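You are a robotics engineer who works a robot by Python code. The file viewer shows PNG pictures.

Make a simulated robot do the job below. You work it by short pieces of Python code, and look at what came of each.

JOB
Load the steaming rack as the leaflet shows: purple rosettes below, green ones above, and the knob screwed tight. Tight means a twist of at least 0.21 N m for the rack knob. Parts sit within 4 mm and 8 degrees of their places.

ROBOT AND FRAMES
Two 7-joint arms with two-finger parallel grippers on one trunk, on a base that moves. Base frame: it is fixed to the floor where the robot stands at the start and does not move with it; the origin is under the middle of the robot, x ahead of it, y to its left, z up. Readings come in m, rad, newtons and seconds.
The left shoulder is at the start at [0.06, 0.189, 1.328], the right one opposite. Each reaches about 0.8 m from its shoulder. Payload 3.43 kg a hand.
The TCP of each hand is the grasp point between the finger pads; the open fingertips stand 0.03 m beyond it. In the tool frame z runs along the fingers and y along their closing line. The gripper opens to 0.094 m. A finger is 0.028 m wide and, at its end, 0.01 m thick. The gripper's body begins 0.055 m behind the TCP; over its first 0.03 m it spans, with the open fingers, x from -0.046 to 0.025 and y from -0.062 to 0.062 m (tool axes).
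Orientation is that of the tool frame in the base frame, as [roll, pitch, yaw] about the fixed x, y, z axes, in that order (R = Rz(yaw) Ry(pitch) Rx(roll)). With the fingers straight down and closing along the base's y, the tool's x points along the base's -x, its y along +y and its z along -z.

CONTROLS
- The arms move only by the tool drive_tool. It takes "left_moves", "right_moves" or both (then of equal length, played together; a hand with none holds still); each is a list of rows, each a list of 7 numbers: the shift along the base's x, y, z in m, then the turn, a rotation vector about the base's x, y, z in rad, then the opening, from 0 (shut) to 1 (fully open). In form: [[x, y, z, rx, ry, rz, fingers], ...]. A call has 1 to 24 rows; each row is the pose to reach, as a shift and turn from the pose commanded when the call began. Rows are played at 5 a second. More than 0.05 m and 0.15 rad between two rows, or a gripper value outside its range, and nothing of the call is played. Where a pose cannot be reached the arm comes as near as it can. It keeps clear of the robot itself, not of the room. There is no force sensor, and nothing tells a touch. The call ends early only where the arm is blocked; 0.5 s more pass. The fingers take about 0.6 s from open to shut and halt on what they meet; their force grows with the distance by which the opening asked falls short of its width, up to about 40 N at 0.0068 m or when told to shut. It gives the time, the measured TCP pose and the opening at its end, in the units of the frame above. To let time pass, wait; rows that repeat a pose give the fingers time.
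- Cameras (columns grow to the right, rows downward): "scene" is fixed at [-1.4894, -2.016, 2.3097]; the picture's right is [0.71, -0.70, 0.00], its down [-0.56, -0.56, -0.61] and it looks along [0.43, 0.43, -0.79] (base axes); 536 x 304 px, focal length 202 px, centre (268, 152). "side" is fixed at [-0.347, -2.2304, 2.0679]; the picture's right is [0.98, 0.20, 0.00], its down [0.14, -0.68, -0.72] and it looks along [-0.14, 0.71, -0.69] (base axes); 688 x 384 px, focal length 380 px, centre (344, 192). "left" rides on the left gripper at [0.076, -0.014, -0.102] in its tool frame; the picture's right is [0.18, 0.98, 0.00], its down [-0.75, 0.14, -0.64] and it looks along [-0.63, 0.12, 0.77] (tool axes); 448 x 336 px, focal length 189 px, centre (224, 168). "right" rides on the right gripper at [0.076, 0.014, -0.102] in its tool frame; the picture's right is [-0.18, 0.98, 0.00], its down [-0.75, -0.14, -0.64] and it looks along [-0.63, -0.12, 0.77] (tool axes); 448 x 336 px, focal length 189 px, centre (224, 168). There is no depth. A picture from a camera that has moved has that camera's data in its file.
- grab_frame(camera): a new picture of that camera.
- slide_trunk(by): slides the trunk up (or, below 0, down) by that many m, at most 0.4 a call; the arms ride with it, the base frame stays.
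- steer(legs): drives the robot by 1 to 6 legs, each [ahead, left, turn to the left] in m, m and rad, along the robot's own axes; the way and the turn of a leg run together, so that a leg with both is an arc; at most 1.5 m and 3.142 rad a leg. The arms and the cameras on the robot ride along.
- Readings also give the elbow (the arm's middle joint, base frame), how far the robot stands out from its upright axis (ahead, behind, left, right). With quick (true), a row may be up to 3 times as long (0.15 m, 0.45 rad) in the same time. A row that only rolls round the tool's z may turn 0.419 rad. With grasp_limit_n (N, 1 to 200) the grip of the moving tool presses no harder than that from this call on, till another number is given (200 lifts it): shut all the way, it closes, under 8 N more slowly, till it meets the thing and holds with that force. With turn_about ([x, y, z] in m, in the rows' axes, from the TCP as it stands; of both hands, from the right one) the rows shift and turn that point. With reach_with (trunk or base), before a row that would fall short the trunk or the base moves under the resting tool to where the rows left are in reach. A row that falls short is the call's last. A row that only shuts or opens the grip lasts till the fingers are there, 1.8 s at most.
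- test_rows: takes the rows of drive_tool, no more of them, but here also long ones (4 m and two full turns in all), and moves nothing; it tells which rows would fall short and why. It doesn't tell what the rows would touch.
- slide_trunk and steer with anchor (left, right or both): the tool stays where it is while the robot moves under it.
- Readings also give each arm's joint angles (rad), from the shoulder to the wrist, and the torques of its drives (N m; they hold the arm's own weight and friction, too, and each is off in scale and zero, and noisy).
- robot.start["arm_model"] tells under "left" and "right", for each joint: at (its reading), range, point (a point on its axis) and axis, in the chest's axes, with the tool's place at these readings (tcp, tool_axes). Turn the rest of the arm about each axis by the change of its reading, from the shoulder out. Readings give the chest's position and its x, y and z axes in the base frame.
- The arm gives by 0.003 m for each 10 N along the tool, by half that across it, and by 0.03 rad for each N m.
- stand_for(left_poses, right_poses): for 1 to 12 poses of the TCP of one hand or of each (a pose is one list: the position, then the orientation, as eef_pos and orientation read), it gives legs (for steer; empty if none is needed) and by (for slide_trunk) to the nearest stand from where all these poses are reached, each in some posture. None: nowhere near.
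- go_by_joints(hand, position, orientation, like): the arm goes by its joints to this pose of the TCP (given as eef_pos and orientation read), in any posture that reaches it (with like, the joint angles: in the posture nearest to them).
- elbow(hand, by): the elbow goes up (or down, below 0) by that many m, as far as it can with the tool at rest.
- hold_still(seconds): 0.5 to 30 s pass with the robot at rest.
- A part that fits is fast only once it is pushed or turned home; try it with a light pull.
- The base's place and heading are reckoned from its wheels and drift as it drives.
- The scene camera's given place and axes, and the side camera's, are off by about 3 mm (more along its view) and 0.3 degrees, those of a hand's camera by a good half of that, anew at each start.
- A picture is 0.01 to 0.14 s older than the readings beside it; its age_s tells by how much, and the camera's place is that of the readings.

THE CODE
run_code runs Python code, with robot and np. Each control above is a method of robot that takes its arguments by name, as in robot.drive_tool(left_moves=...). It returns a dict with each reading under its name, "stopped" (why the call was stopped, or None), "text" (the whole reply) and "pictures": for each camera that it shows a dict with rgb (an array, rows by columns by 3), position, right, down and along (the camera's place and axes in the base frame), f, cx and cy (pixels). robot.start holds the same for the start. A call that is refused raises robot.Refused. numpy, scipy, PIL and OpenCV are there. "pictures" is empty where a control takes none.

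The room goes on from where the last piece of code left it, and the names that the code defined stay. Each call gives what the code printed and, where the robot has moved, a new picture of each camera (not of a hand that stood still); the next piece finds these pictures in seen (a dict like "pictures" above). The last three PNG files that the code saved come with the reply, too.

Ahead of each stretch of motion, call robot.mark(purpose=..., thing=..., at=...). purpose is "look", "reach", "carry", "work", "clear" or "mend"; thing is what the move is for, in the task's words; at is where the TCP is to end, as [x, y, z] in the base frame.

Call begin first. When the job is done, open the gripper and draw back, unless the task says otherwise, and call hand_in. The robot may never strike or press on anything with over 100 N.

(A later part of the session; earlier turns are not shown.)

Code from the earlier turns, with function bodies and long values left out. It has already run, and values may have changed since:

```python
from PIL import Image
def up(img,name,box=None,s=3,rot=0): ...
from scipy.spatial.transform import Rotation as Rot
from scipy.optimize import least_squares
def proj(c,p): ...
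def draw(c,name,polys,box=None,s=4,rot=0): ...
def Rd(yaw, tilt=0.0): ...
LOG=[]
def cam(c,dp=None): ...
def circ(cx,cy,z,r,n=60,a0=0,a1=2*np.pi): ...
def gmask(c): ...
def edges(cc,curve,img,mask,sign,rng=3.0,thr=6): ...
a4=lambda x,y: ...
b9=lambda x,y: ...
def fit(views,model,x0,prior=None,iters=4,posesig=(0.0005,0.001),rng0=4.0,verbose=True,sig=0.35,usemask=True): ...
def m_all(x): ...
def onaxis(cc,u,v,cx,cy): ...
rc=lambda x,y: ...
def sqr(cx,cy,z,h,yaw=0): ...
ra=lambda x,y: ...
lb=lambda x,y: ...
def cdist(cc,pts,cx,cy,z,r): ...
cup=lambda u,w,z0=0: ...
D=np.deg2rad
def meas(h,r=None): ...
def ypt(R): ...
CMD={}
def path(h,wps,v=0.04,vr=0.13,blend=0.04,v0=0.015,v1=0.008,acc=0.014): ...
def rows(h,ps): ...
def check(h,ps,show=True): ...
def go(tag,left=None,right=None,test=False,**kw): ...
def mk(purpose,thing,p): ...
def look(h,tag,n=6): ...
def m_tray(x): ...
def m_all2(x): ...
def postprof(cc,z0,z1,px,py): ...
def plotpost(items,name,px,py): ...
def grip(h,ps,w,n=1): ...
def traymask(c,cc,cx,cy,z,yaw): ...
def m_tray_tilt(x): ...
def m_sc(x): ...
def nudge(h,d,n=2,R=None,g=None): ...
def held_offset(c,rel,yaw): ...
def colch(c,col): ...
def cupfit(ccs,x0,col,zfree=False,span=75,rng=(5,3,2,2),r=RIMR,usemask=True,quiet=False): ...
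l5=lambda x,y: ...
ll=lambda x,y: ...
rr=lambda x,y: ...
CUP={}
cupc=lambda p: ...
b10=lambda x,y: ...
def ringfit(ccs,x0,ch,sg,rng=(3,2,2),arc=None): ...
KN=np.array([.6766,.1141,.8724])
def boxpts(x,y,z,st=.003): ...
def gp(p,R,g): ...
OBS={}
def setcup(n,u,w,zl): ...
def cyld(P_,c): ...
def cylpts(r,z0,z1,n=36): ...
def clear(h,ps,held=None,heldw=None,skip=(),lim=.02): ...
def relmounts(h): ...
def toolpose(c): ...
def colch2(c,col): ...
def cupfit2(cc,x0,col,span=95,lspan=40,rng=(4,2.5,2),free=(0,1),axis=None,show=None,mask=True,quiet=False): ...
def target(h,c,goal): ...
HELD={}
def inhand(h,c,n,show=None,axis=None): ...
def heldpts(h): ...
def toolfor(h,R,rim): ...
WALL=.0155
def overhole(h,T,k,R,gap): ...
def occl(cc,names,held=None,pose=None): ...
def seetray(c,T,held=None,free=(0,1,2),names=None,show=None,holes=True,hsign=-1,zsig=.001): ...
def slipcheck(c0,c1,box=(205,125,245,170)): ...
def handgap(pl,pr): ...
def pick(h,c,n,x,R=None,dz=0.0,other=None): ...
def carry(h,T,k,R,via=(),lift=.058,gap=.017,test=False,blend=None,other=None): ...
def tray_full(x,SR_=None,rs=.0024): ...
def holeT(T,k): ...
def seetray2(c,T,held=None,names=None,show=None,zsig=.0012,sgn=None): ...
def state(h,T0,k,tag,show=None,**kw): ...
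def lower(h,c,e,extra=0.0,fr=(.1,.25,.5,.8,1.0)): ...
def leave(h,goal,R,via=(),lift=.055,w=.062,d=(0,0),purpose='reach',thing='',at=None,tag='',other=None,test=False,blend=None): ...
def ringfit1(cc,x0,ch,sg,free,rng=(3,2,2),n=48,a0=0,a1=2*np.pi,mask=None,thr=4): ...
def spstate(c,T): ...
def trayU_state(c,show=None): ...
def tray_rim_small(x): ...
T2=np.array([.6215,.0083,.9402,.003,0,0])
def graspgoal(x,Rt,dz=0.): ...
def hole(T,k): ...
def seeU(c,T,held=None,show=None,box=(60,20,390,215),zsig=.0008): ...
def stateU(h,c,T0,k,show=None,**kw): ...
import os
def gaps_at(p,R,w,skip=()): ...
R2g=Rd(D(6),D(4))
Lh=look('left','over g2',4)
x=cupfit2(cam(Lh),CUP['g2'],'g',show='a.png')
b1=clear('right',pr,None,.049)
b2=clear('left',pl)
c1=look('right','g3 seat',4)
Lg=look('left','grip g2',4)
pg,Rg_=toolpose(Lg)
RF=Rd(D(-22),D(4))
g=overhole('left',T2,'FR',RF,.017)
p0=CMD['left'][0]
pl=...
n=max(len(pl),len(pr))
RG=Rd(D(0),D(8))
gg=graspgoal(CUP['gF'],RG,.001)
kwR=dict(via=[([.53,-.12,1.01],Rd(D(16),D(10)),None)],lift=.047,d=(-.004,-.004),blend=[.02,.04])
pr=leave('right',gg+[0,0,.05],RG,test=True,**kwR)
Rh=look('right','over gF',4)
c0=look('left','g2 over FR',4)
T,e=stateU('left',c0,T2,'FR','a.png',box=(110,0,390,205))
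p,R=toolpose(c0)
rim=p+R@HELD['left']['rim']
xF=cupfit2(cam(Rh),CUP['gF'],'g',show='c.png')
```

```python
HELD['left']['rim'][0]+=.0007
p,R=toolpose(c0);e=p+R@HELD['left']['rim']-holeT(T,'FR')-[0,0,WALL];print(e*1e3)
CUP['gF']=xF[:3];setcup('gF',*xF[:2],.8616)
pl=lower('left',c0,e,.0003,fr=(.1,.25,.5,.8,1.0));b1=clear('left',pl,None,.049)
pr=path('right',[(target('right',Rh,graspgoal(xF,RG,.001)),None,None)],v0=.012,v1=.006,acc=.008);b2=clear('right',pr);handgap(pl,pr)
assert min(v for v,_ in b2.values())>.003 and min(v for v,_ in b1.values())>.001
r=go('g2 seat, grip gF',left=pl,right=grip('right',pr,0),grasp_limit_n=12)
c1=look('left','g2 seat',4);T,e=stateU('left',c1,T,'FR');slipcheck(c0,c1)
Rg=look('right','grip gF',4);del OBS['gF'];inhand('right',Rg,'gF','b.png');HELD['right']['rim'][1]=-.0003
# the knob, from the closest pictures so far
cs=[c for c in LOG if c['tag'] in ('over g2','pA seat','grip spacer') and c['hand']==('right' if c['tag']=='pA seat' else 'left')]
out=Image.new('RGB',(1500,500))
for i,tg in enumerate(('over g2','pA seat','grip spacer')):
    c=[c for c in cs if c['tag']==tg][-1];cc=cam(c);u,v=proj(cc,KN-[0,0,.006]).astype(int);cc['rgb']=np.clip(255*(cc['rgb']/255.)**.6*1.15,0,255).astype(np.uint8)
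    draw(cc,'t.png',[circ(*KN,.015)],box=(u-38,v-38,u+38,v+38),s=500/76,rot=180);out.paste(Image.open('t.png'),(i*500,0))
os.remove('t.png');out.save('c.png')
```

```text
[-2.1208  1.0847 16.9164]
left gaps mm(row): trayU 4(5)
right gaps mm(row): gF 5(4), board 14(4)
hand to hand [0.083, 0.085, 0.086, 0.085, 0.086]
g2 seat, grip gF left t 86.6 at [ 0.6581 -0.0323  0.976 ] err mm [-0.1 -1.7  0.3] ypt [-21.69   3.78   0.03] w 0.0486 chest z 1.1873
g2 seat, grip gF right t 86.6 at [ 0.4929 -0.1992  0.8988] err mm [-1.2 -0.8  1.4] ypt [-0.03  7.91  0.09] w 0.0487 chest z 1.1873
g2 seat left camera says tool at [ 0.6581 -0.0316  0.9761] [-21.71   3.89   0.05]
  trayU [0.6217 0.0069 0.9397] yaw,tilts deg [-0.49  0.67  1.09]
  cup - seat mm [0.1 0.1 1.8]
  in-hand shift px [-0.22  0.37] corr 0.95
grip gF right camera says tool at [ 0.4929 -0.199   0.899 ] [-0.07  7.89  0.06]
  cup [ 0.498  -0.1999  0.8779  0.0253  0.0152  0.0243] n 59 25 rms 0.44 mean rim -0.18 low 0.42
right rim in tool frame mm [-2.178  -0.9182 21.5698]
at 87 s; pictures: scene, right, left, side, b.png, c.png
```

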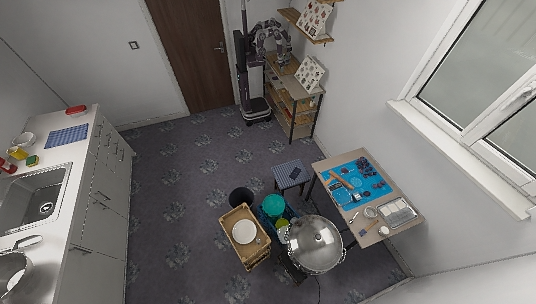

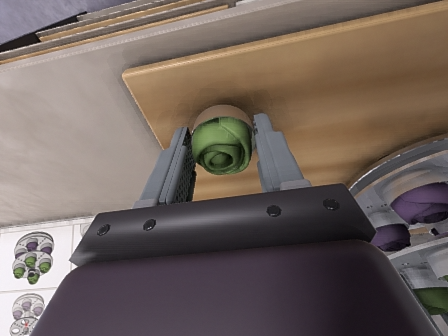

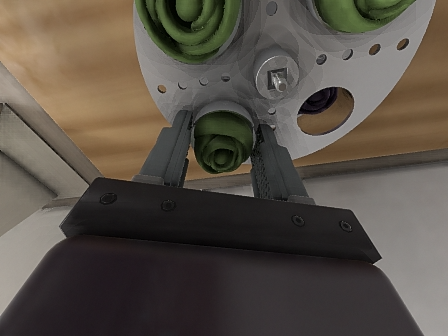

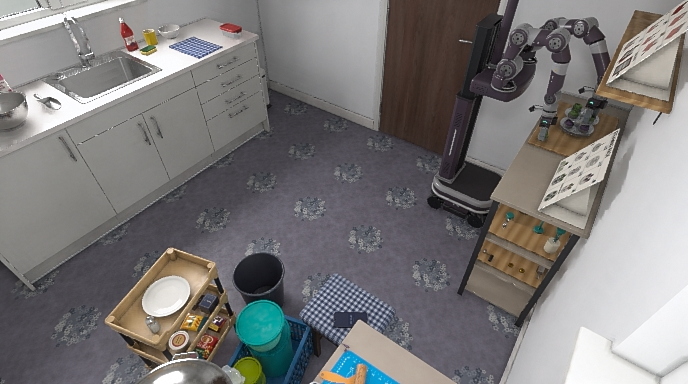

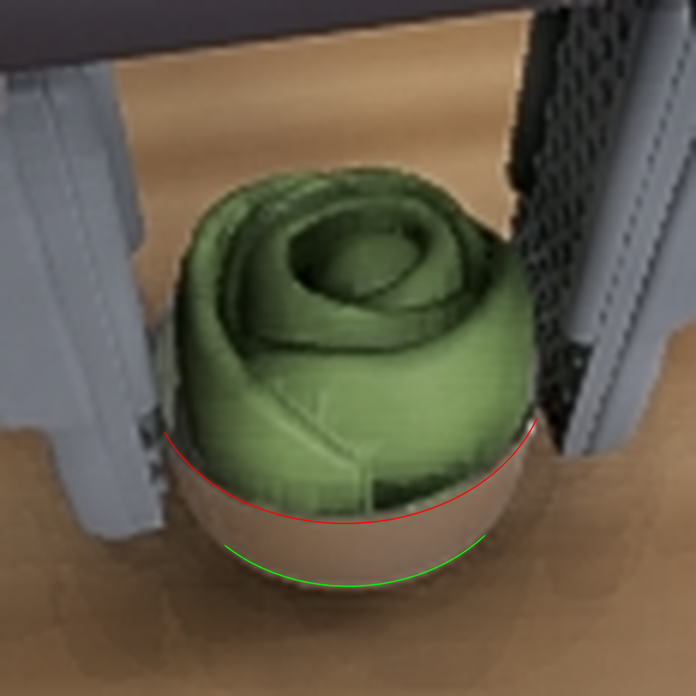

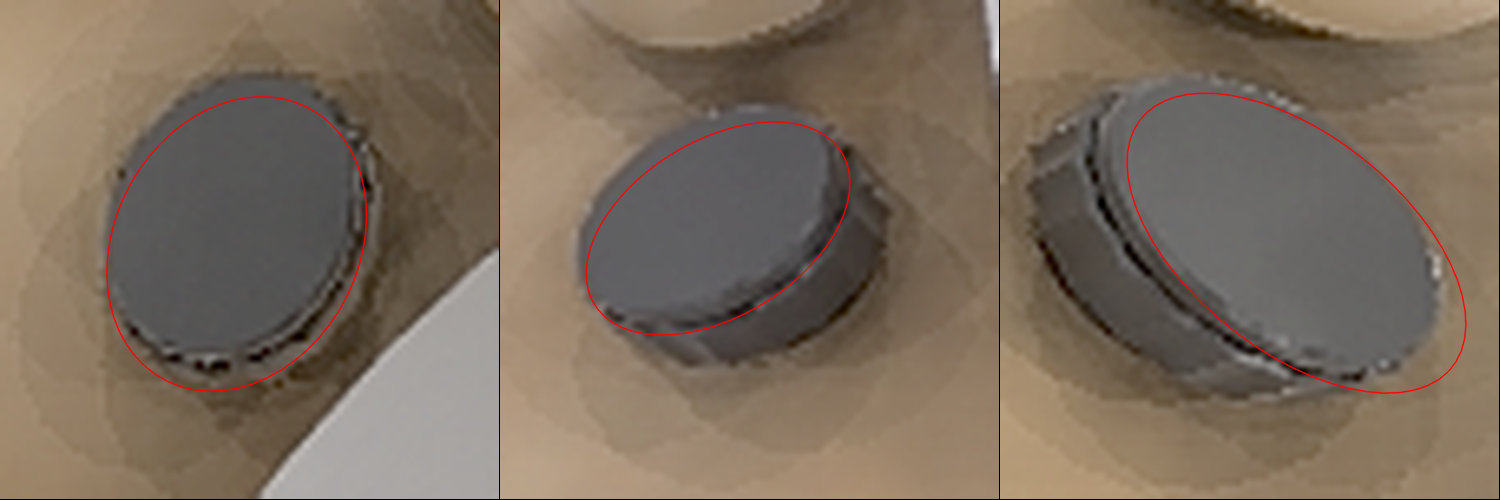

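```python
def last(h,tag): return [c for c in LOG if c['hand']==h and c['tag']==tag][-1]
def knobfit(cs,x0,free=(0,1,2,3,4),rng=(4,2.5,2),offs=True,masks=None):
    x=np.array(x0,float);free=list(free)
    def cv(x,cc):
        o=cc['position'];az=np.arctan2(o[1]-x[1],o[0]-x[0])
        return [circ(x[0],x[1],x[2],x[4],30,az+D(100),az+D(260)),circ(x[0],x[1],x[3],x[4],30,az-D(80),az+D(80))]
    for rg in rng:
        E=[[edges(cc,cu,cc['rgb'][...,0].astype(float)-cc['rgb'][...,2]*.8,gmask(cc) if masks is None else masks,-1,rng=rg,thr=2.5) for cu in cv(x,cc)] for cc in cs]
        def f(y):
            z=x.copy();z[free]=y
            return np.concatenate([((proj(cc,cu[e[:,0].astype(int)])-e[:,1:3])*e[:,3:5]).sum(1) for cc,Ee in zip(cs,E) for cu,e in zip(cv(z,cc),Ee)])
        s=least_squares(f,x[free],x_scale=1e-3,loss='soft_l1',f_scale=.5);x[free]=s.x
    print('  knob',x,len(s.fun),'rms %.2f'%np.sqrt(np.mean(s.fun**2)));return x,cv
views=[cam(last(*k)) for k in (('left','over g2'),('left','grip spacer'),('left','over spacer'),('right','pA seat'),('right','pA over NL'),('right','pB over FR'),('left','p over FL'),('left','spacer over post'))]
xk,cv=knobfit(views,[.678,.115,.870,.861,.0155])
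out=Image.new('RGB',(1600,800))
for i,cc in enumerate(views):
    cc=dict(cc);u,v=proj(cc,xk[:3]-[0,0,.004]).astype(int);cc['rgb']=np.clip(255*(cc['rgb']/255.)**.6*1.15,0,255).astype(np.uint8)
    draw(cc,'t.png',cv(xk,cc),box=(u-38,v-38,u+38,v+38),s=400/76,rot=180);out.paste(Image.open('t.png'),(i%4*400,i//4*400))
os.remove('t.png');out.save('c.png')
```

```text
knob [0.6792 0.1149 0.872  0.858  0.0153] 402 rms 0.76
at 87 s; pictures: c.png
```

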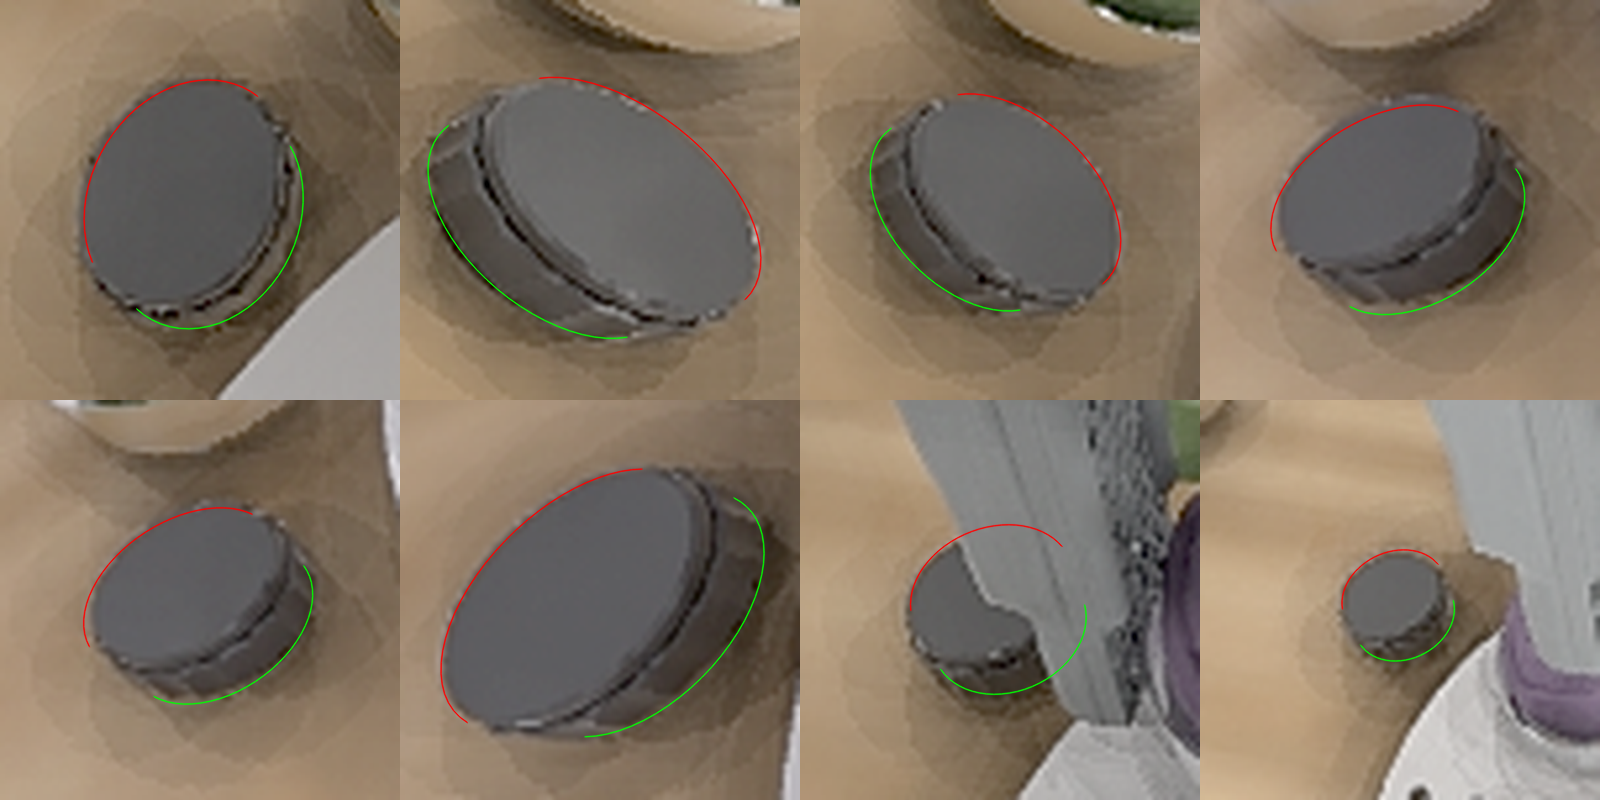

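```python
setcup('uFR',*hole(T2,'FR'));KN=xk[:3].copy();OBS['knob']=[(KN[0],KN[1],.0162,.85,.873)]
print([(y,gaps_at(np.array([KN[0],KN[1],.891]),Rd(D(y)),.044,('board','knob'))) for y in (65,70,75,80,85)])
RK=Rd(D(75))
kw=dict(via=[([.652,.045,1.02],Rd(D(15),D(4)),None),([.677,.113,.99],Rd(D(62),D(1)),None)],lift=.046,d=(-.002,.002),blend=[.012,.03,.025],w=.046)
pl=leave('left',[KN[0],KN[1],.945],RK,test=True,**kw);handgap(pl,[tuple(CMD['right'])])
print(robot.test_rows(left_moves=rows('left',pl))['text'])
```

```text
[(65, 'uNL 3'), (70, 'uNL 11'), (75, 'trayU 10'), (80, 'trayU 7'), (85, 'trayU 6')]
left gaps mm(row): uFR 5(1), trayU 8(1)
left 17 rows; wall shelf clearance 0.068; ik err 0.00 q end [-0.16  0.78  0.33  1.36 -0.    0.67  1.47]
hand to hand [0.085, 0.09, 0.099, 0.108, 0.117, 0.121, 0.124, 0.128, 0.135, 0.143, 0.153, 0.164, 0.177, 0.184, 0.184, 0.183, 0.182]
every row is in reach
at 87 s; pictures: scene, side
```

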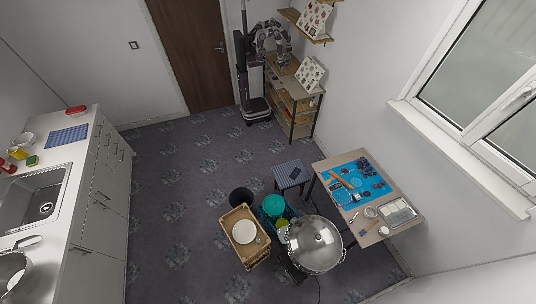

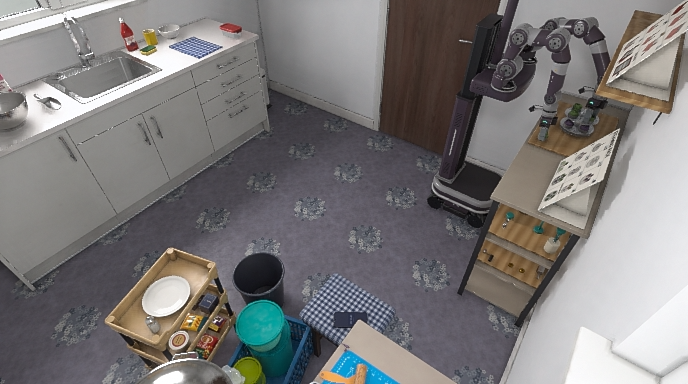

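```python
r=leave('left',[KN[0],KN[1],.945],RK,thing='rack knob',at=[KN[0],KN[1],.891],tag='over knob',**kw)
Lk=look('left','over knob',6);print(r['left_joint angles'])
cc=cam(Lk);xk2,cv=knobfit([cc],xk,free=(0,1))
u,v=proj(cc,KN).astype(int);cc['rgb']=np.clip(255*(cc['rgb']/255.)**.6*1.15,0,255).astype(np.uint8)
draw(cc,'a.png',cv(xk2,cc),box=(u-30,v-30,u+30,v+30),s=15,rot=180)
```

```text
left gaps mm(row): uFR 5(1), trayU 8(1)
left 17 rows; wall shelf clearance 0.068; ik err 0.00 q end [-0.16  0.78  0.33  1.36 -0.    0.67  1.47]
open left t 87.2 at [ 0.6584 -0.0309  0.9751] err mm [ 0.2 -0.3 -0.6] ypt [-21.8    3.78   0.03] w 0.061 chest z 1.1873
over knob left t 91.2 at [0.6775 0.114  0.9463] err mm [-1.6 -0.9  1.3] ypt [75.21  0.11  0.26] w 0.0463 chest z 1.1876
over knob left camera says tool at [0.6777 0.1148 0.9455] [75.24  0.1   0.32]
[-0.155, 0.761, 0.349, 1.358, -0.003, 0.677, 1.475]
  knob [0.6778 0.1158 0.872  0.858  0.0153] 55 rms 0.63
at 91 s; pictures: scene, left, side, a.png
```

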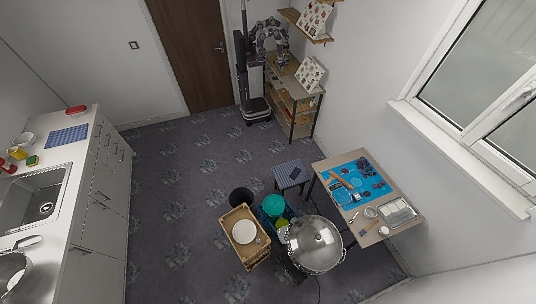

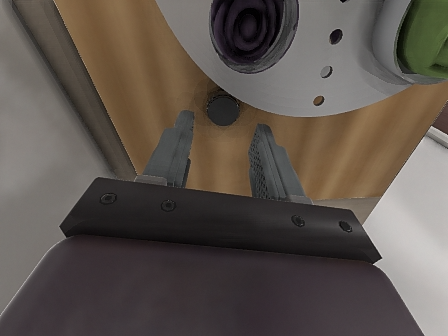

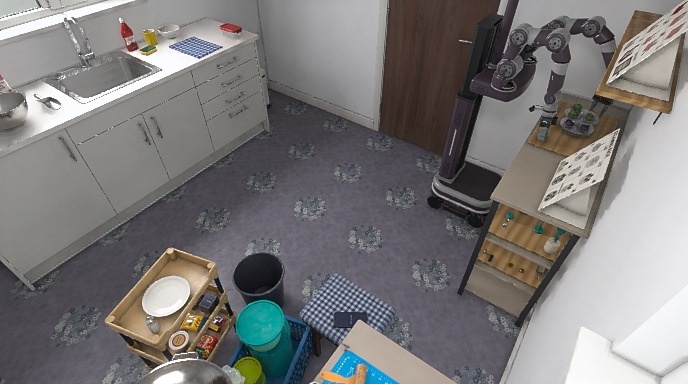

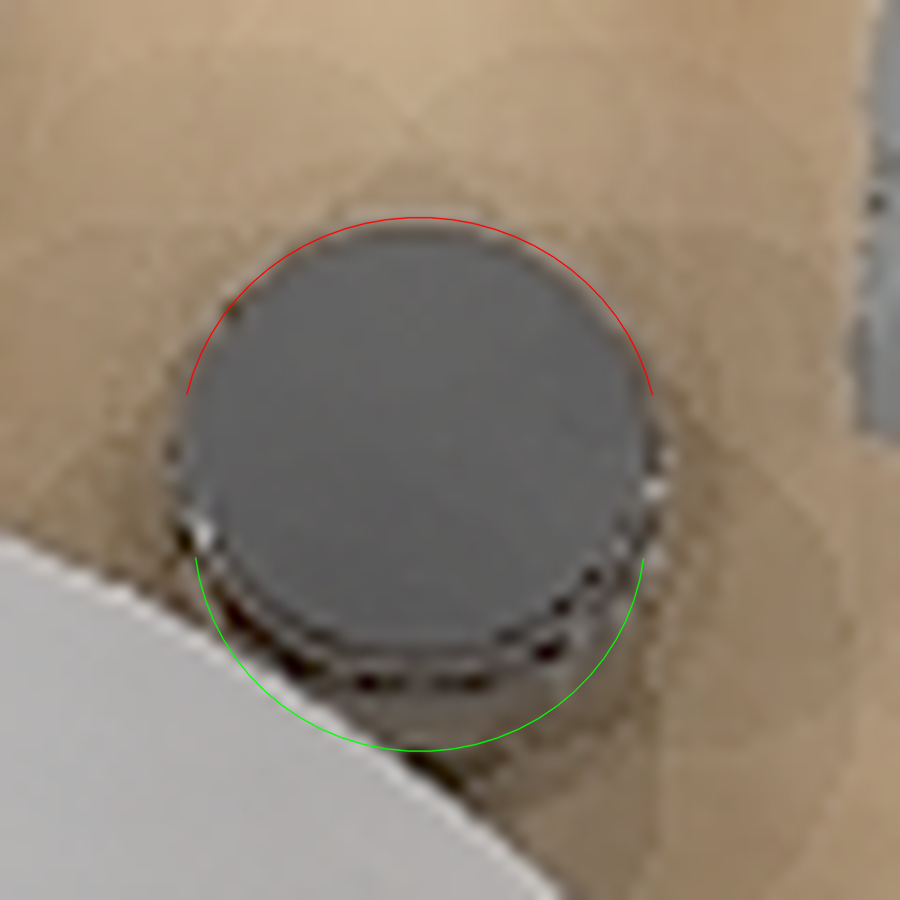

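```python
KN=np.array([.6778,.1151,.872]);OBS['knob']=[(KN[0],KN[1],.0162,.85,.873)]
pm=toolpose(Lk)[0];err=pm-CMD['left'][0];goal=np.array([KN[0],KN[1],.8915])-np.array([.5,.5,.7])*err
pl=path('left',[(goal,Rd(D(74)),.044)],v0=.012,v1=.005,acc=.006);b=clear('left',pl);assert min(v for v,_ in b.values())>.003
r=go('grip knob',left=grip('left',pl,0),grasp_limit_n=30)
Lg=look('left','grip knob',4);up(np.clip(Lg['rgb']*1.4,0,255),'a.png',box=(130,40,320,215),s=6,rot=180)
```

```text
left gaps mm(row): knob 5(5), board 9(5), trayU 10(5), post 15(5), hub1 16(5), uNL 17(5), tray1 19(3)
grip knob left t 93.5 at [0.6771 0.115  0.8922] err mm [-1.5 -0.2  1.1] ypt [74.18  0.06  0.38] w 0.0307 chest z 1.1876
grip knob left camera says tool at [0.6769 0.1152 0.8912] [74.21  0.04  0.32]
at 94 s; pictures: scene, left, side, a.png
```

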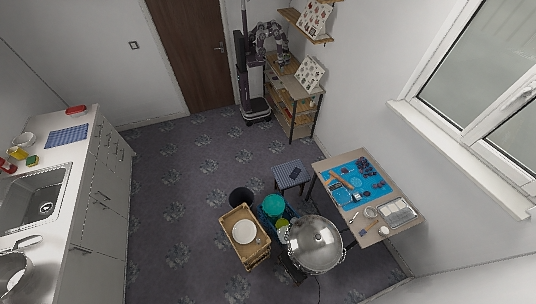

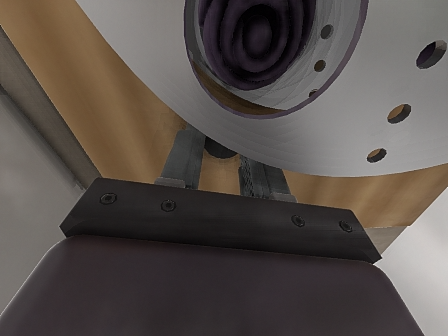

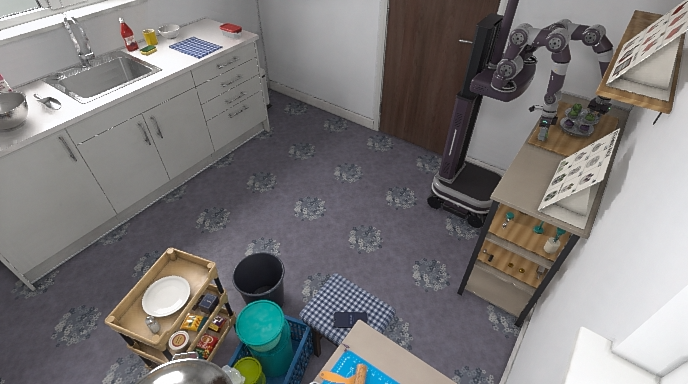

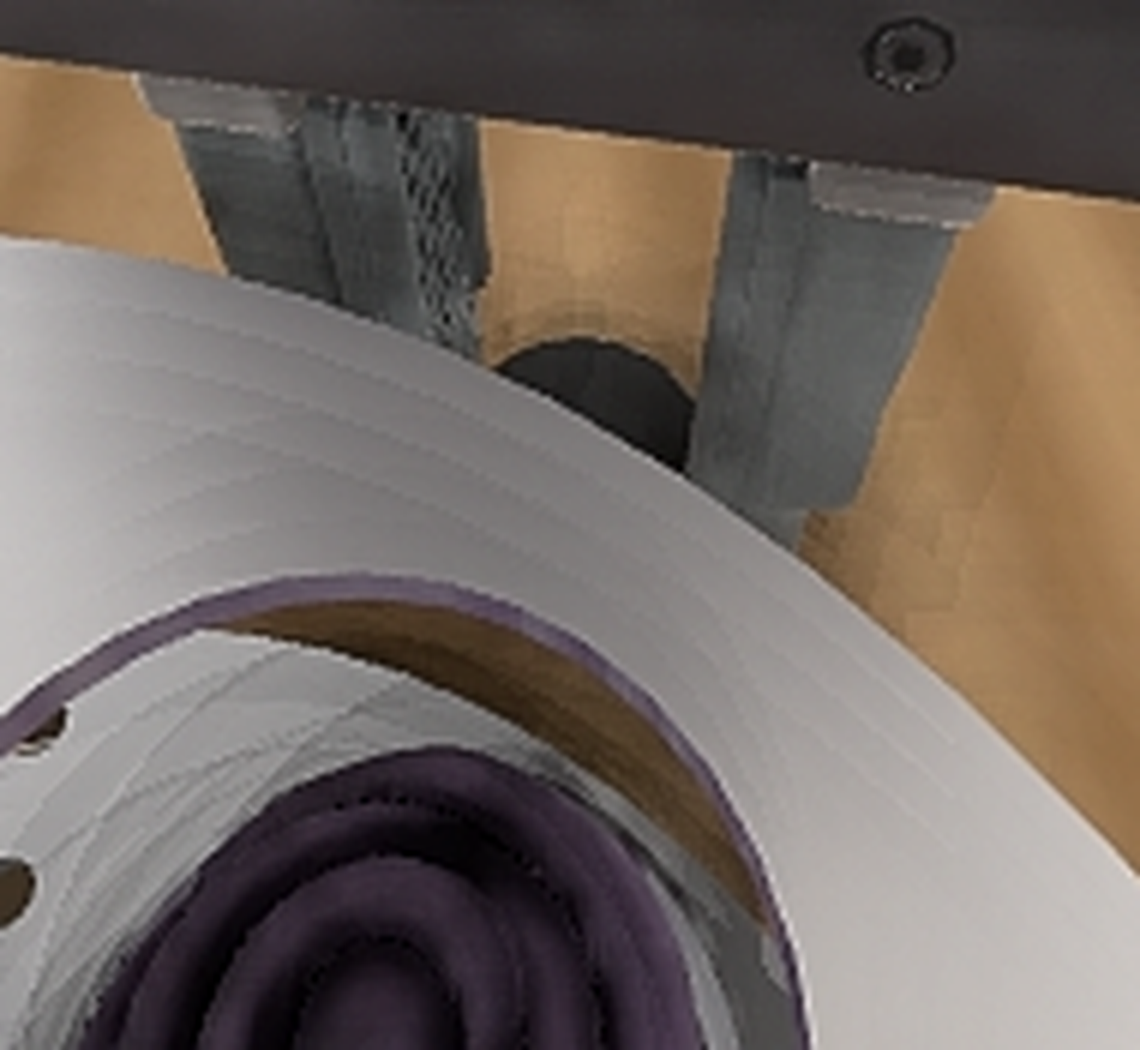

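```python
pg,Rg_=toolpose(Lg);HELD['left']=dict(name='knob',rim=np.array([0,.0002,pg[2]-.872]),R=Rg_.T.copy());del OBS['knob']
knpts=np.vstack([cylpts(.016,-.014,0),cylpts(.011,-.0205,-.014)])@HELD['left']['R'].T+HELD['left']['rim']
p0=CMD['left'][0]
pl=path('left',[(p0+[0,.01,.05],None,None),([.655,.2,.985],Rd(D(100)),None),([.605,.26,1.0],Rd(D(135)),None)],blend=[.025,.04],v0=.012,acc=.012)
clear('left',pl,knpts,.031);check('left',pl)
RL=Rd(D(28),D(8));g=overhole('right',T2,'FL',RL,.017);p0=CMD['right'][0]
pr=path('right',[(p0+[.002,.01,.05],None,None),([.54,-.11,1.035],Rd(D(13),D(8)),None),([.645,.038,1.035],Rd(D(27),D(8)),None),(g+[-.002,0,.022],RL,None),(g,None,None)],blend=[.03,.04,.012,.008],v0=.01,v1=.006,acc=.01)
clear('right',pr,heldpts('right'),.049);check('right',pr);handgap(pl,pr)
n=max(len(pl),len(pr));print(robot.test_rows(left_moves=rows('left',pl+[pl[-1]]*(n-len(pl))),right_moves=rows('right',pr+[pr[-1]]*(n-len(pr))))['text'])
```

```text
left gaps mm(row): held-board 2(1), board 12(1), trayU 12(1), post 17(1), uNL 17(1), hub1 19(1), tray1 20(1)
left 12 rows; wall shelf clearance 0.076; ik err 0.00 q end [ 0.19  0.43  0.43  1.68 -0.    0.6   2.17]
right gaps mm(row): held-board 1(1), held-trayU 6(14), held-uNR 10(8), board 16(1), held-post 16(11), uFR 16(14), held-uFR 17(10), held-hub1 18(14)
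right 14 rows; wall shelf clearance 0.086; ik err 0.00 q end [-0.5   0.6   0.51  1.22 -0.    0.67  0.01]
hand to hand [0.179, 0.18, 0.182, 0.174, 0.166, 0.153, 0.132, 0.109, 0.089, 0.067, 0.047, 0.041, 0.042, 0.044]
every row is in reach
at 94 s; pictures: scene, side
```

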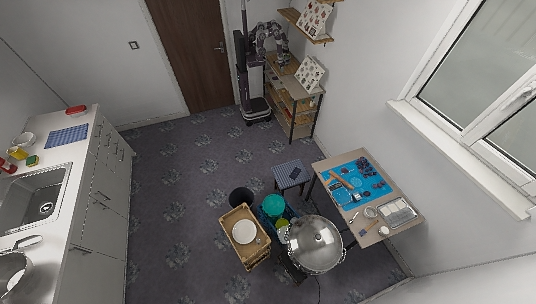

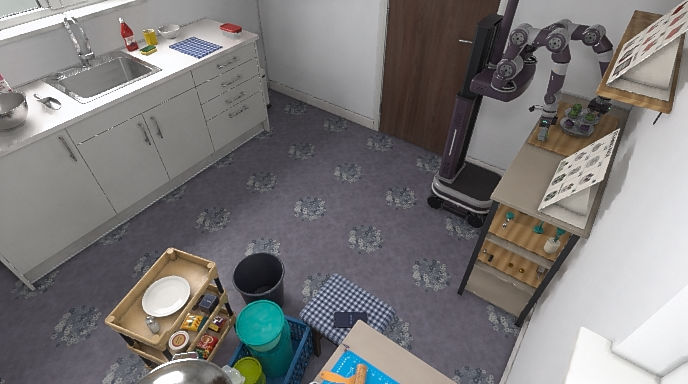

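```python
mk('carry','green rosette',overhole('right',T2,'FL',RL,0))
r=go('gF over FL',left=pl,right=pr);print(r['right_joint angles'],r['right_elbow'])
c0=look('right','gF over FL',4);Lk=look('left','knob aside',6)
T,e=stateU('right',c0,T2,'FL','a.png',box=(60,0,340,205));slipcheck(Rg,c0,box=(205,135,245,170))
p,R=toolpose(c0);rim=p+R@HELD['right']['rim']
draw(cam(c0),'b.png',[circ(*rim,.025),circ(*(rim-[0,0,WALL]),.0243),circ(*holeT(T,'FL'),.02)],box=(180,85,270,175),s=11,rot=180)
up(np.clip(255*(Lk['rgb']/255.)**.6*1.1,0,255),'c.png',box=(185,100,265,180),s=12,rot=180)
```

```text
gF over FL left t 97.9 at [0.6052 0.2612 1.0004] err mm [0.2 1.2 0.4] ypt [134.8   -0.11   0.09] w 0.0307 chest z 1.2002
gF over FL right t 97.9 at [0.6551 0.0441 0.9947] err mm [-0.3 -0.9  0.9] ypt [28.23  7.73 -0.15] w 0.0487 chest z 1.2002
[-0.501, 0.798, 0.126, 1.499, -0.007, 0.583, 0.01] [0.3799, -0.2439, 1.3787]
gF over FL right camera says tool at [0.6548 0.0452 0.9951] [28.22  7.79 -0.15]
knob aside left camera says tool at [0.6041 0.2617 1.0003] [134.85  -0.03   0.14]
  trayU [0.6224 0.0082 0.9407] yaw,tilts deg [-0.63  0.23 -0.36]
  cup - seat mm [-2.1  0.8 17.5]
  in-hand shift px [0.78 0.72] corr 0.92
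at 98 s; pictures: scene, right, left, side, a.png, b.png, c.png
```

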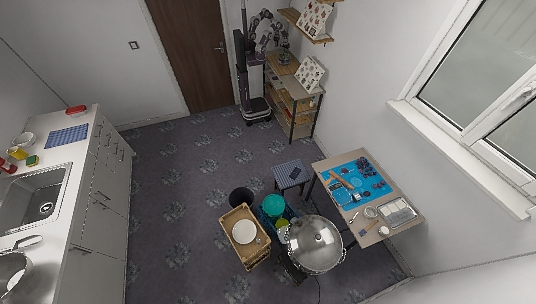

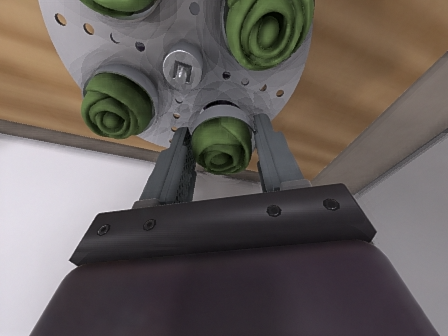

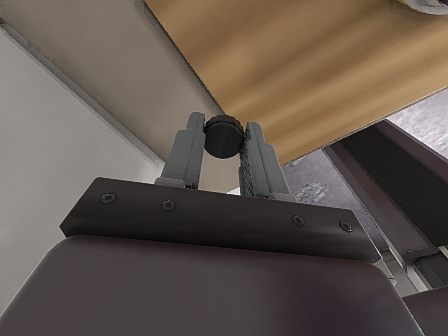

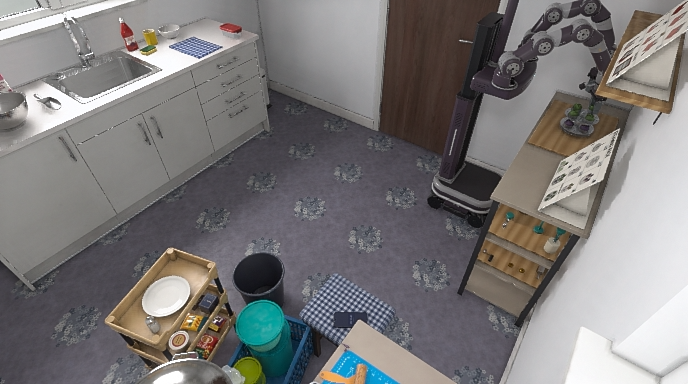

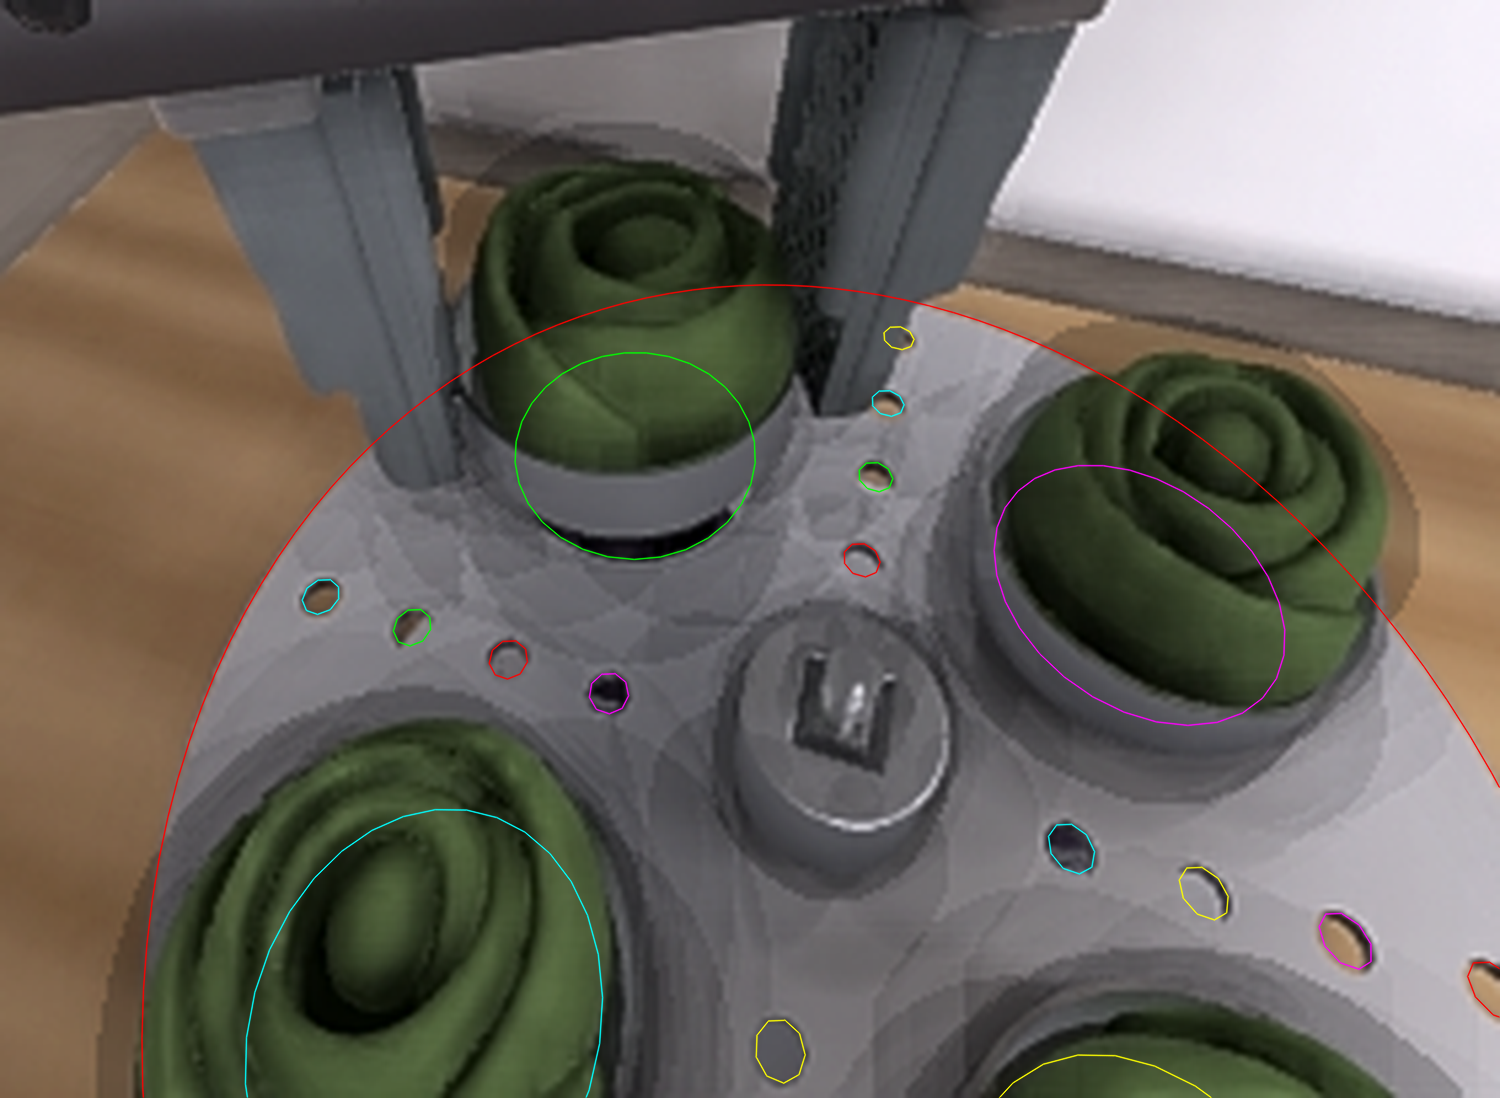

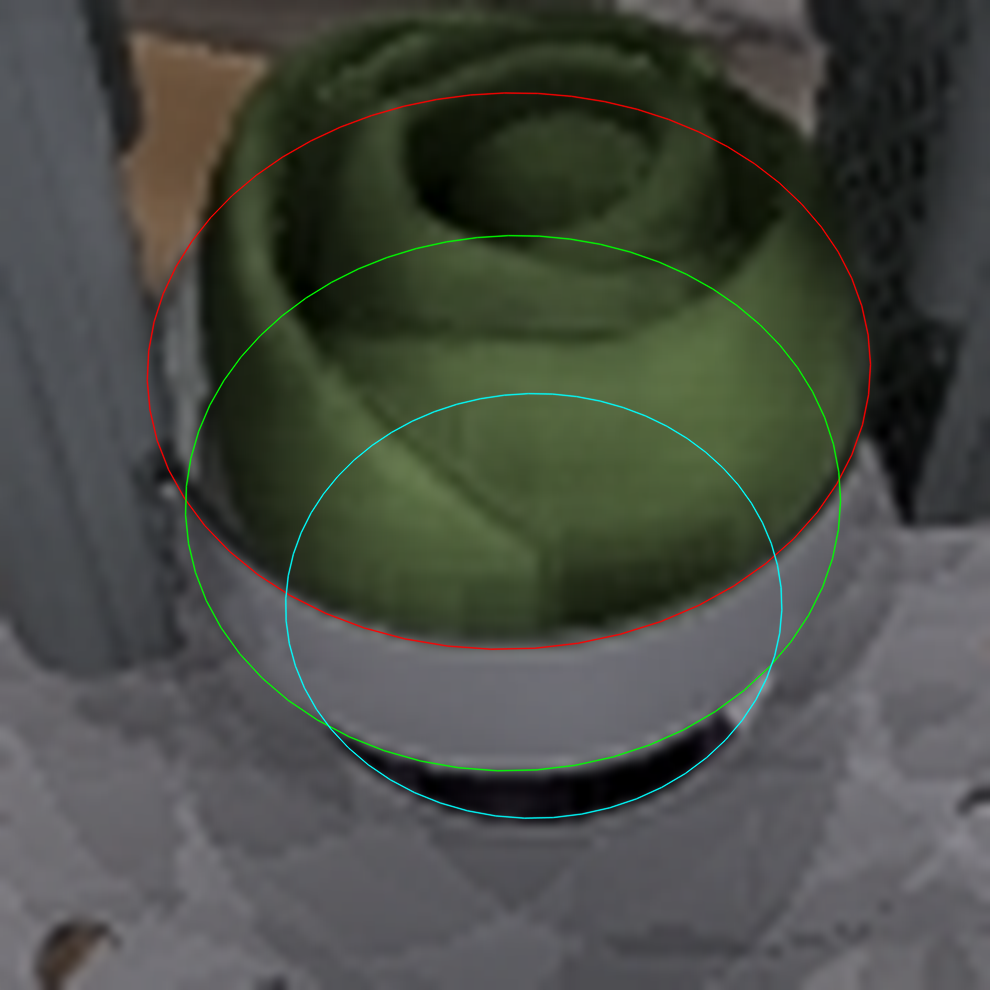

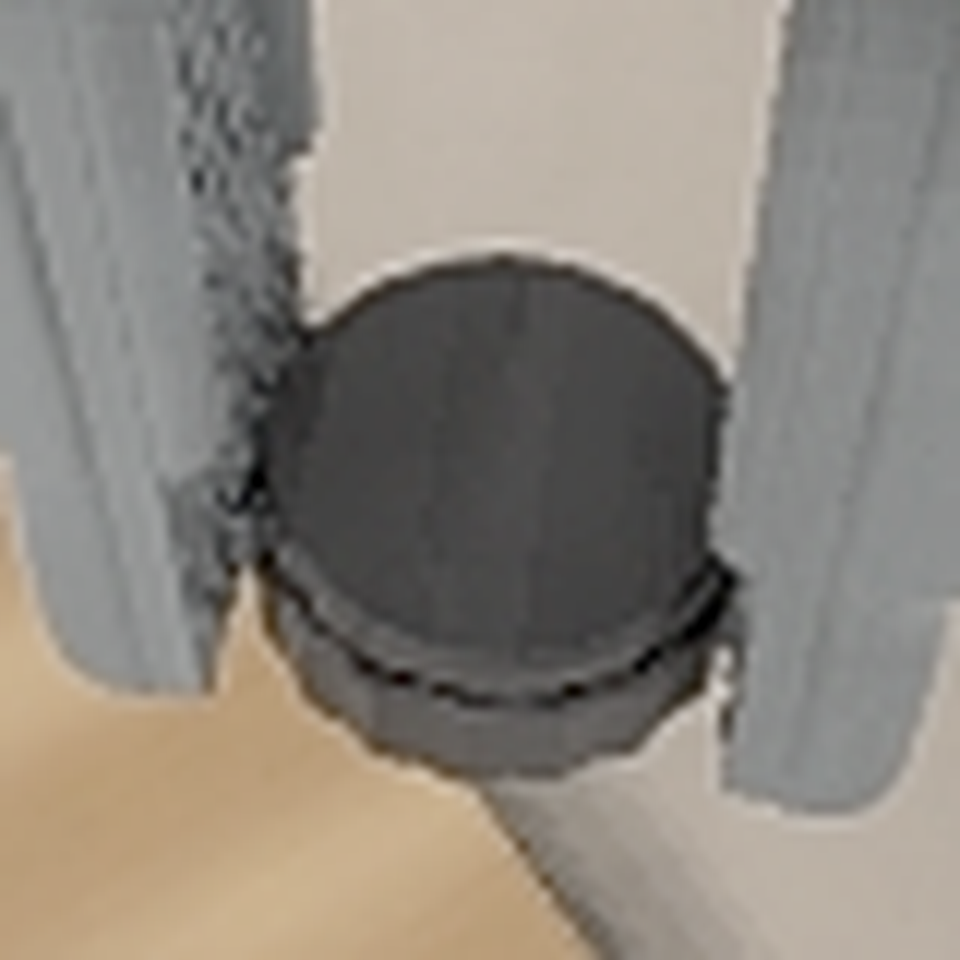

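```python
HELD['right']['rim'][0]-=.0003
p,R=toolpose(c0);e=p+R@HELD['right']['rim']-holeT(T,'FL')-[0,0,WALL];print(e*1e3)
ps=lower('right',c0,e,.0003,fr=(.1,.25,.5,.8,1.0));b1=clear('right',ps,None,.049)
r=go('gF seat',right=ps)
c1=look('right','gF seat',4);T,e=stateU('right',c1,T,'FL');slipcheck(c0,c1)
# knob in the left hand
cc=cam(Lk);p,R=toolpose(Lk);top=p+R@HELD['left']['rim'];az=np.arctan2(*(cc['position']-top)[1::-1])
far=ringfit1(cc,[*top,.0149],'l',-1,(0,1),a0=az+D(128),a1=az+D(232),n=30,rng=(3,2,2))
near=ringfit1(cc,[top[0],top[1],top[2]-.0135,.0157],'sat',1,(0,1),a0=az-D(50),a1=az+D(50),n=30,rng=(3,2,2),thr=2)
print('far arc',R.T@(far[:3]-p)*1e3,'near arc',R.T@(near[:3]-p)*1e3)
cc['rgb']=np.clip(255*(cc['rgb']/255.)**.6*1.1,0,255).astype(np.uint8)
draw(cc,'a.png',[circ(*far[:3],.0149),circ(far[0],far[1],far[2]-.0135,.0157),circ(far[0],far[1],far[2]-.004,.0157)],box=(195,108,255,168),s=16,rot=180)
```

```text
[-1.8069  0.9158 17.5117]
right gaps mm(row): trayU 4(5), uFR 9(5)
gF seat right t 99.2 at [0.6563 0.0451 0.9769] err mm [-0.6  0.9  0.7] ypt [28.23  7.73 -0.15] w 0.0487 chest z 1.2002
gF seat right camera says tool at [0.6559 0.0453 0.9774] [28.23  7.76 -0.21]
  trayU [0.6219 0.0087 0.9408] yaw,tilts deg [-0.66  0.1  -0.11]
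  cup - seat mm [-0.2  0.5  0. ]
  in-hand shift px [-0.09  0.2 ] corr 0.98
  ring [0.6032 0.2622 0.9811 0.0149] 30 rms 0.10
  ring [0.6022 0.2629 0.9676 0.0157] 30 rms 0.25
far arc [-1.0353  0.295  19.1952] near arc [-2.2298  0.4831 32.695 ]
at 99 s; pictures: scene, right, side, a.png
```

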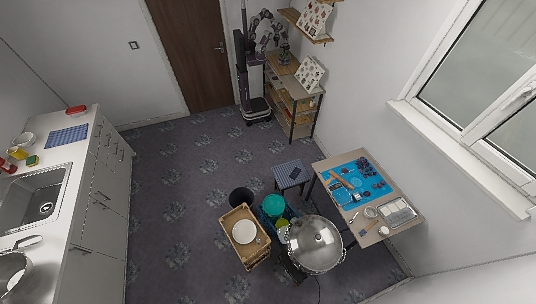

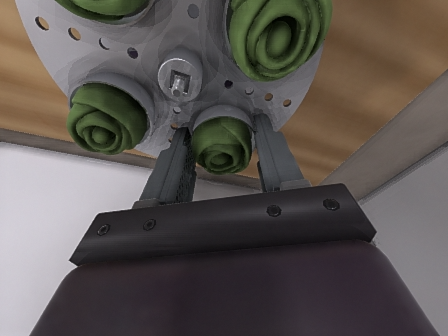

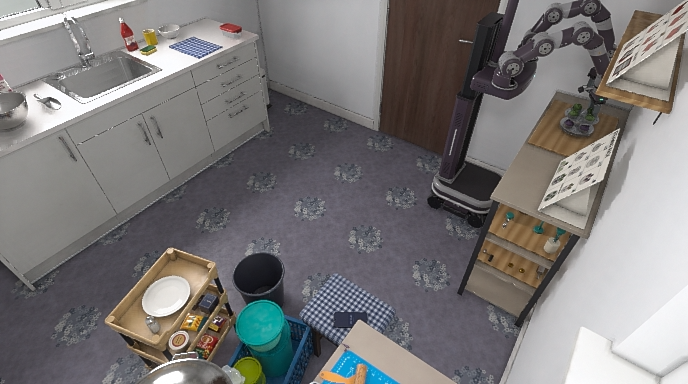

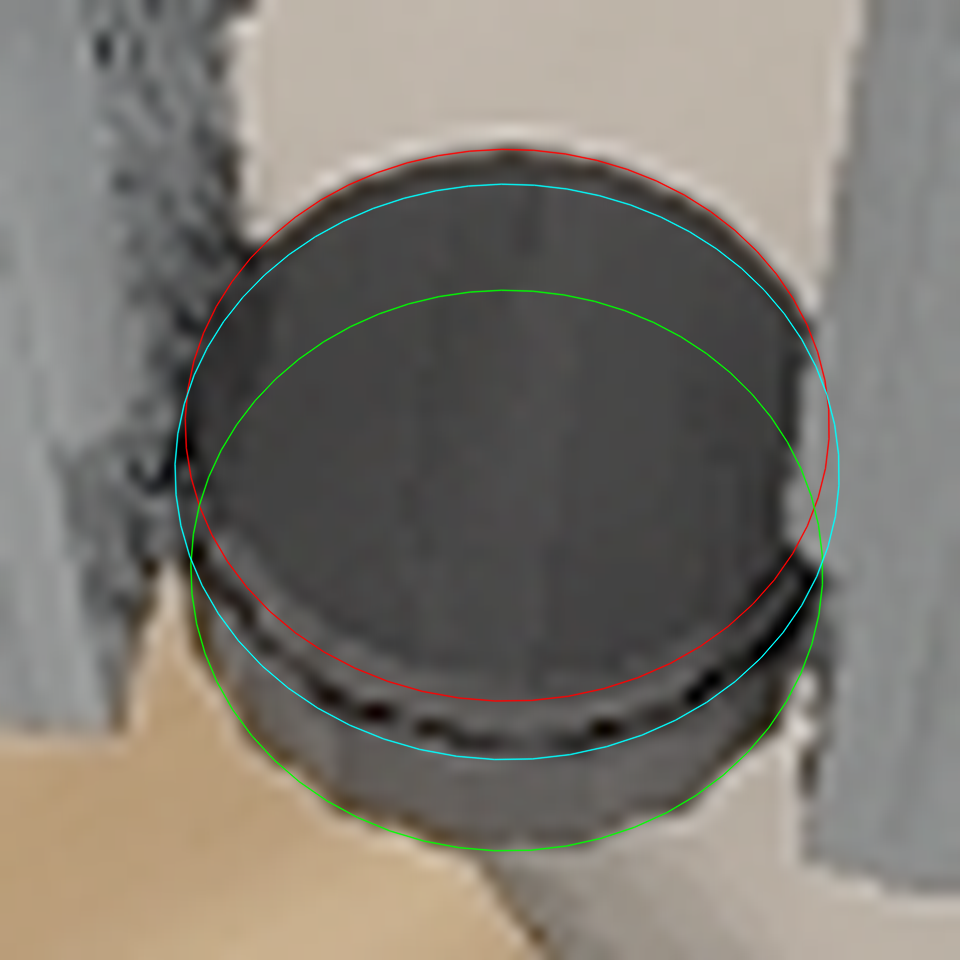

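```python
setcup('uFL',*hole(T2,'FL'))
HELD['left']['rim']=np.array([-.0013,.0003,.0192]);knpts=np.vstack([cylpts(.016,-.014,0),cylpts(.011,-.0205,-.014)])@HELD['left']['R'].T+HELD['left']['rim']
PXY=np.array([.6213,.0084]);KH=.020;TIP=.9705
kwR=dict(via=[([.57,-.08,1.035],Rd(D(20),D(5)),None)],lift=.045,d=(-.003,-.001),blend=[.012,.04])
goalR=[.48,-.24,1.06]
pr=leave('right',goalR,Rd(D(0)),test=True,**kwR)
RS0=Rd(D(138));g=toolfor('left',RS0,[*PXY,TIP+.005+KH])+[.0005,.001,0]
pl=path('left',[([.618,.13,1.028],RS0,None),(g+[0,.006,.012],None,None),(g,None,None)],blend=[.04,.012],v0=.008,v1=.005,acc=.007)
pl=[tuple(CMD['left'])]*3+pl
clear('left',pl,knpts,.031);check('left',pl);handgap(pl,pr)
n=max(len(pl),len(pr));print(robot.test_rows(left_moves=rows('left',pl+[pl[-1]]*(n-len(pl))),right_moves=rows('right',pr+[pr[-1]]*(n-len(pr))))['text'])
```

```text
right gaps mm(row): uFR 5(1), uFL 5(1), trayU 7(1), uNL 17(3)
right 12 rows; wall shelf clearance 0.080; ik err 0.00 q end [ 0.19  0.13  0.26  2.29  0.    0.46 -0.2 ]
left gaps mm(row): held-post 4(15), uFL 14(15), held-uNL 14(12), held-uFL 16(12), uNR 16(15), held-hub1 16(15), post 18(15), uNL 19(12)
left 15 rows; wall shelf clearance 0.078; ik err 0.00 q end [-0.42  0.52  0.48  1.39 -0.    0.75  2.83]
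hand to hand [0.046, 0.044, 0.076, 0.104, 0.129, 0.147, 0.156, 0.162, 0.166, 0.167, 0.161, 0.148, 0.134, 0.127, 0.126]
every row is in reach
at 99 s; pictures: scene, side
```

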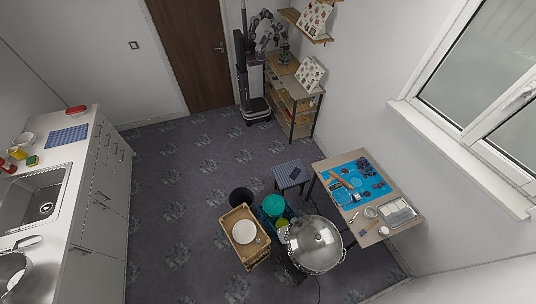

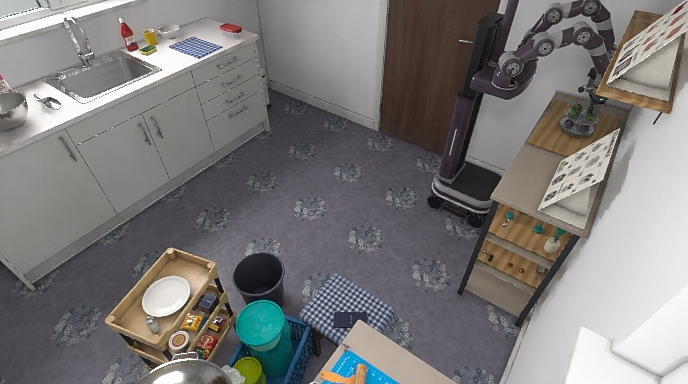

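```python
pl=pl[2:];handgap(pl,pr)
r=leave('right',goalR,Rd(D(0)),purpose='carry',thing='rack knob',at=toolfor('left',RS0,[*PXY,TIP+KH]),tag='knob over post',other=dict(left=pl),**kwR)
print(r['left_joint angles'],r['left_joint torques'])
c0=look('left','knob over post',5);Ro=look('right','back',5)
def knobstate(c,T0,show=None,box=(60,0,390,205)):
    T=seeU(c,T0,knpts,show=show,box=box,zsig=.0015)
    p,R=toolpose(c);top=p+R@HELD['left']['rim']
    Rt=Rot.from_rotvec([T[4],T[5],0]).as_matrix();ax=T[:3]+Rt@[0,0,.009]
    e=np.r_[top[:2]-ax[:2],top[2]-KH-(T[2]+.018)];print('  knob - post mm',(e[:2]*1e3).round(1),'knob bottom above hub mm %.1f'%(e[2]*1e3));return T,e
T,e=knobstate(c0,T2,'a.png');slipcheck(Lk,c0,box=(208,116,240,160))
```

```text
hand to hand [0.046, 0.036, 0.056, 0.076, 0.09, 0.091, 0.093, 0.097, 0.107, 0.12, 0.127, 0.127, 0.126]
right gaps mm(row): uFR 5(1), uFL 5(1), trayU 7(1), uNL 17(3)
right 12 rows; wall shelf clearance 0.080; ik err 0.00 q end [ 0.19  0.13  0.26  2.29  0.    0.46 -0.2 ]
open right t 99.8 at [0.6558 0.045  0.9769] err mm [-1.1  0.7  0.7] ypt [28.06  8.02  0.15] w 0.0609 chest z 1.2002
knob over post left t 103.5 at [0.6234 0.01   1.0156] err mm [0.4 1.3 0.9] ypt [137.89   0.06   0.09] w 0.0307 chest z 1.2009
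knob over post right t 103.5 at [ 0.479  -0.2402  1.06  ] err mm [-1.  -0.2  0. ] ypt [ 0.09 -0.06 -0.03] w 0.062 chest z 1.2009
[-0.412, 0.513, 0.48, 1.401, 0.002, 0.747, 2.82] [0.01, -20.86, -10.64, -5.92, -0.04, 0.04, 0.06]
knob over post left camera says tool at [0.6224 0.0102 1.0149] [137.86   0.06   0.14]
back right camera says tool at [ 0.4789 -0.2399  1.0601] [ 0.1  -0.07  0.  ]
  trayU [0.6199 0.0098 0.9398] yaw,tilts deg [-0.69  0.17  0.01]
  knob - post mm [1.3 1. ] knob bottom above hub mm 17.9
  in-hand shift px [-0.15  0.13] corr 0.83
at 103 s; pictures: scene, right, left, side, a.png
```

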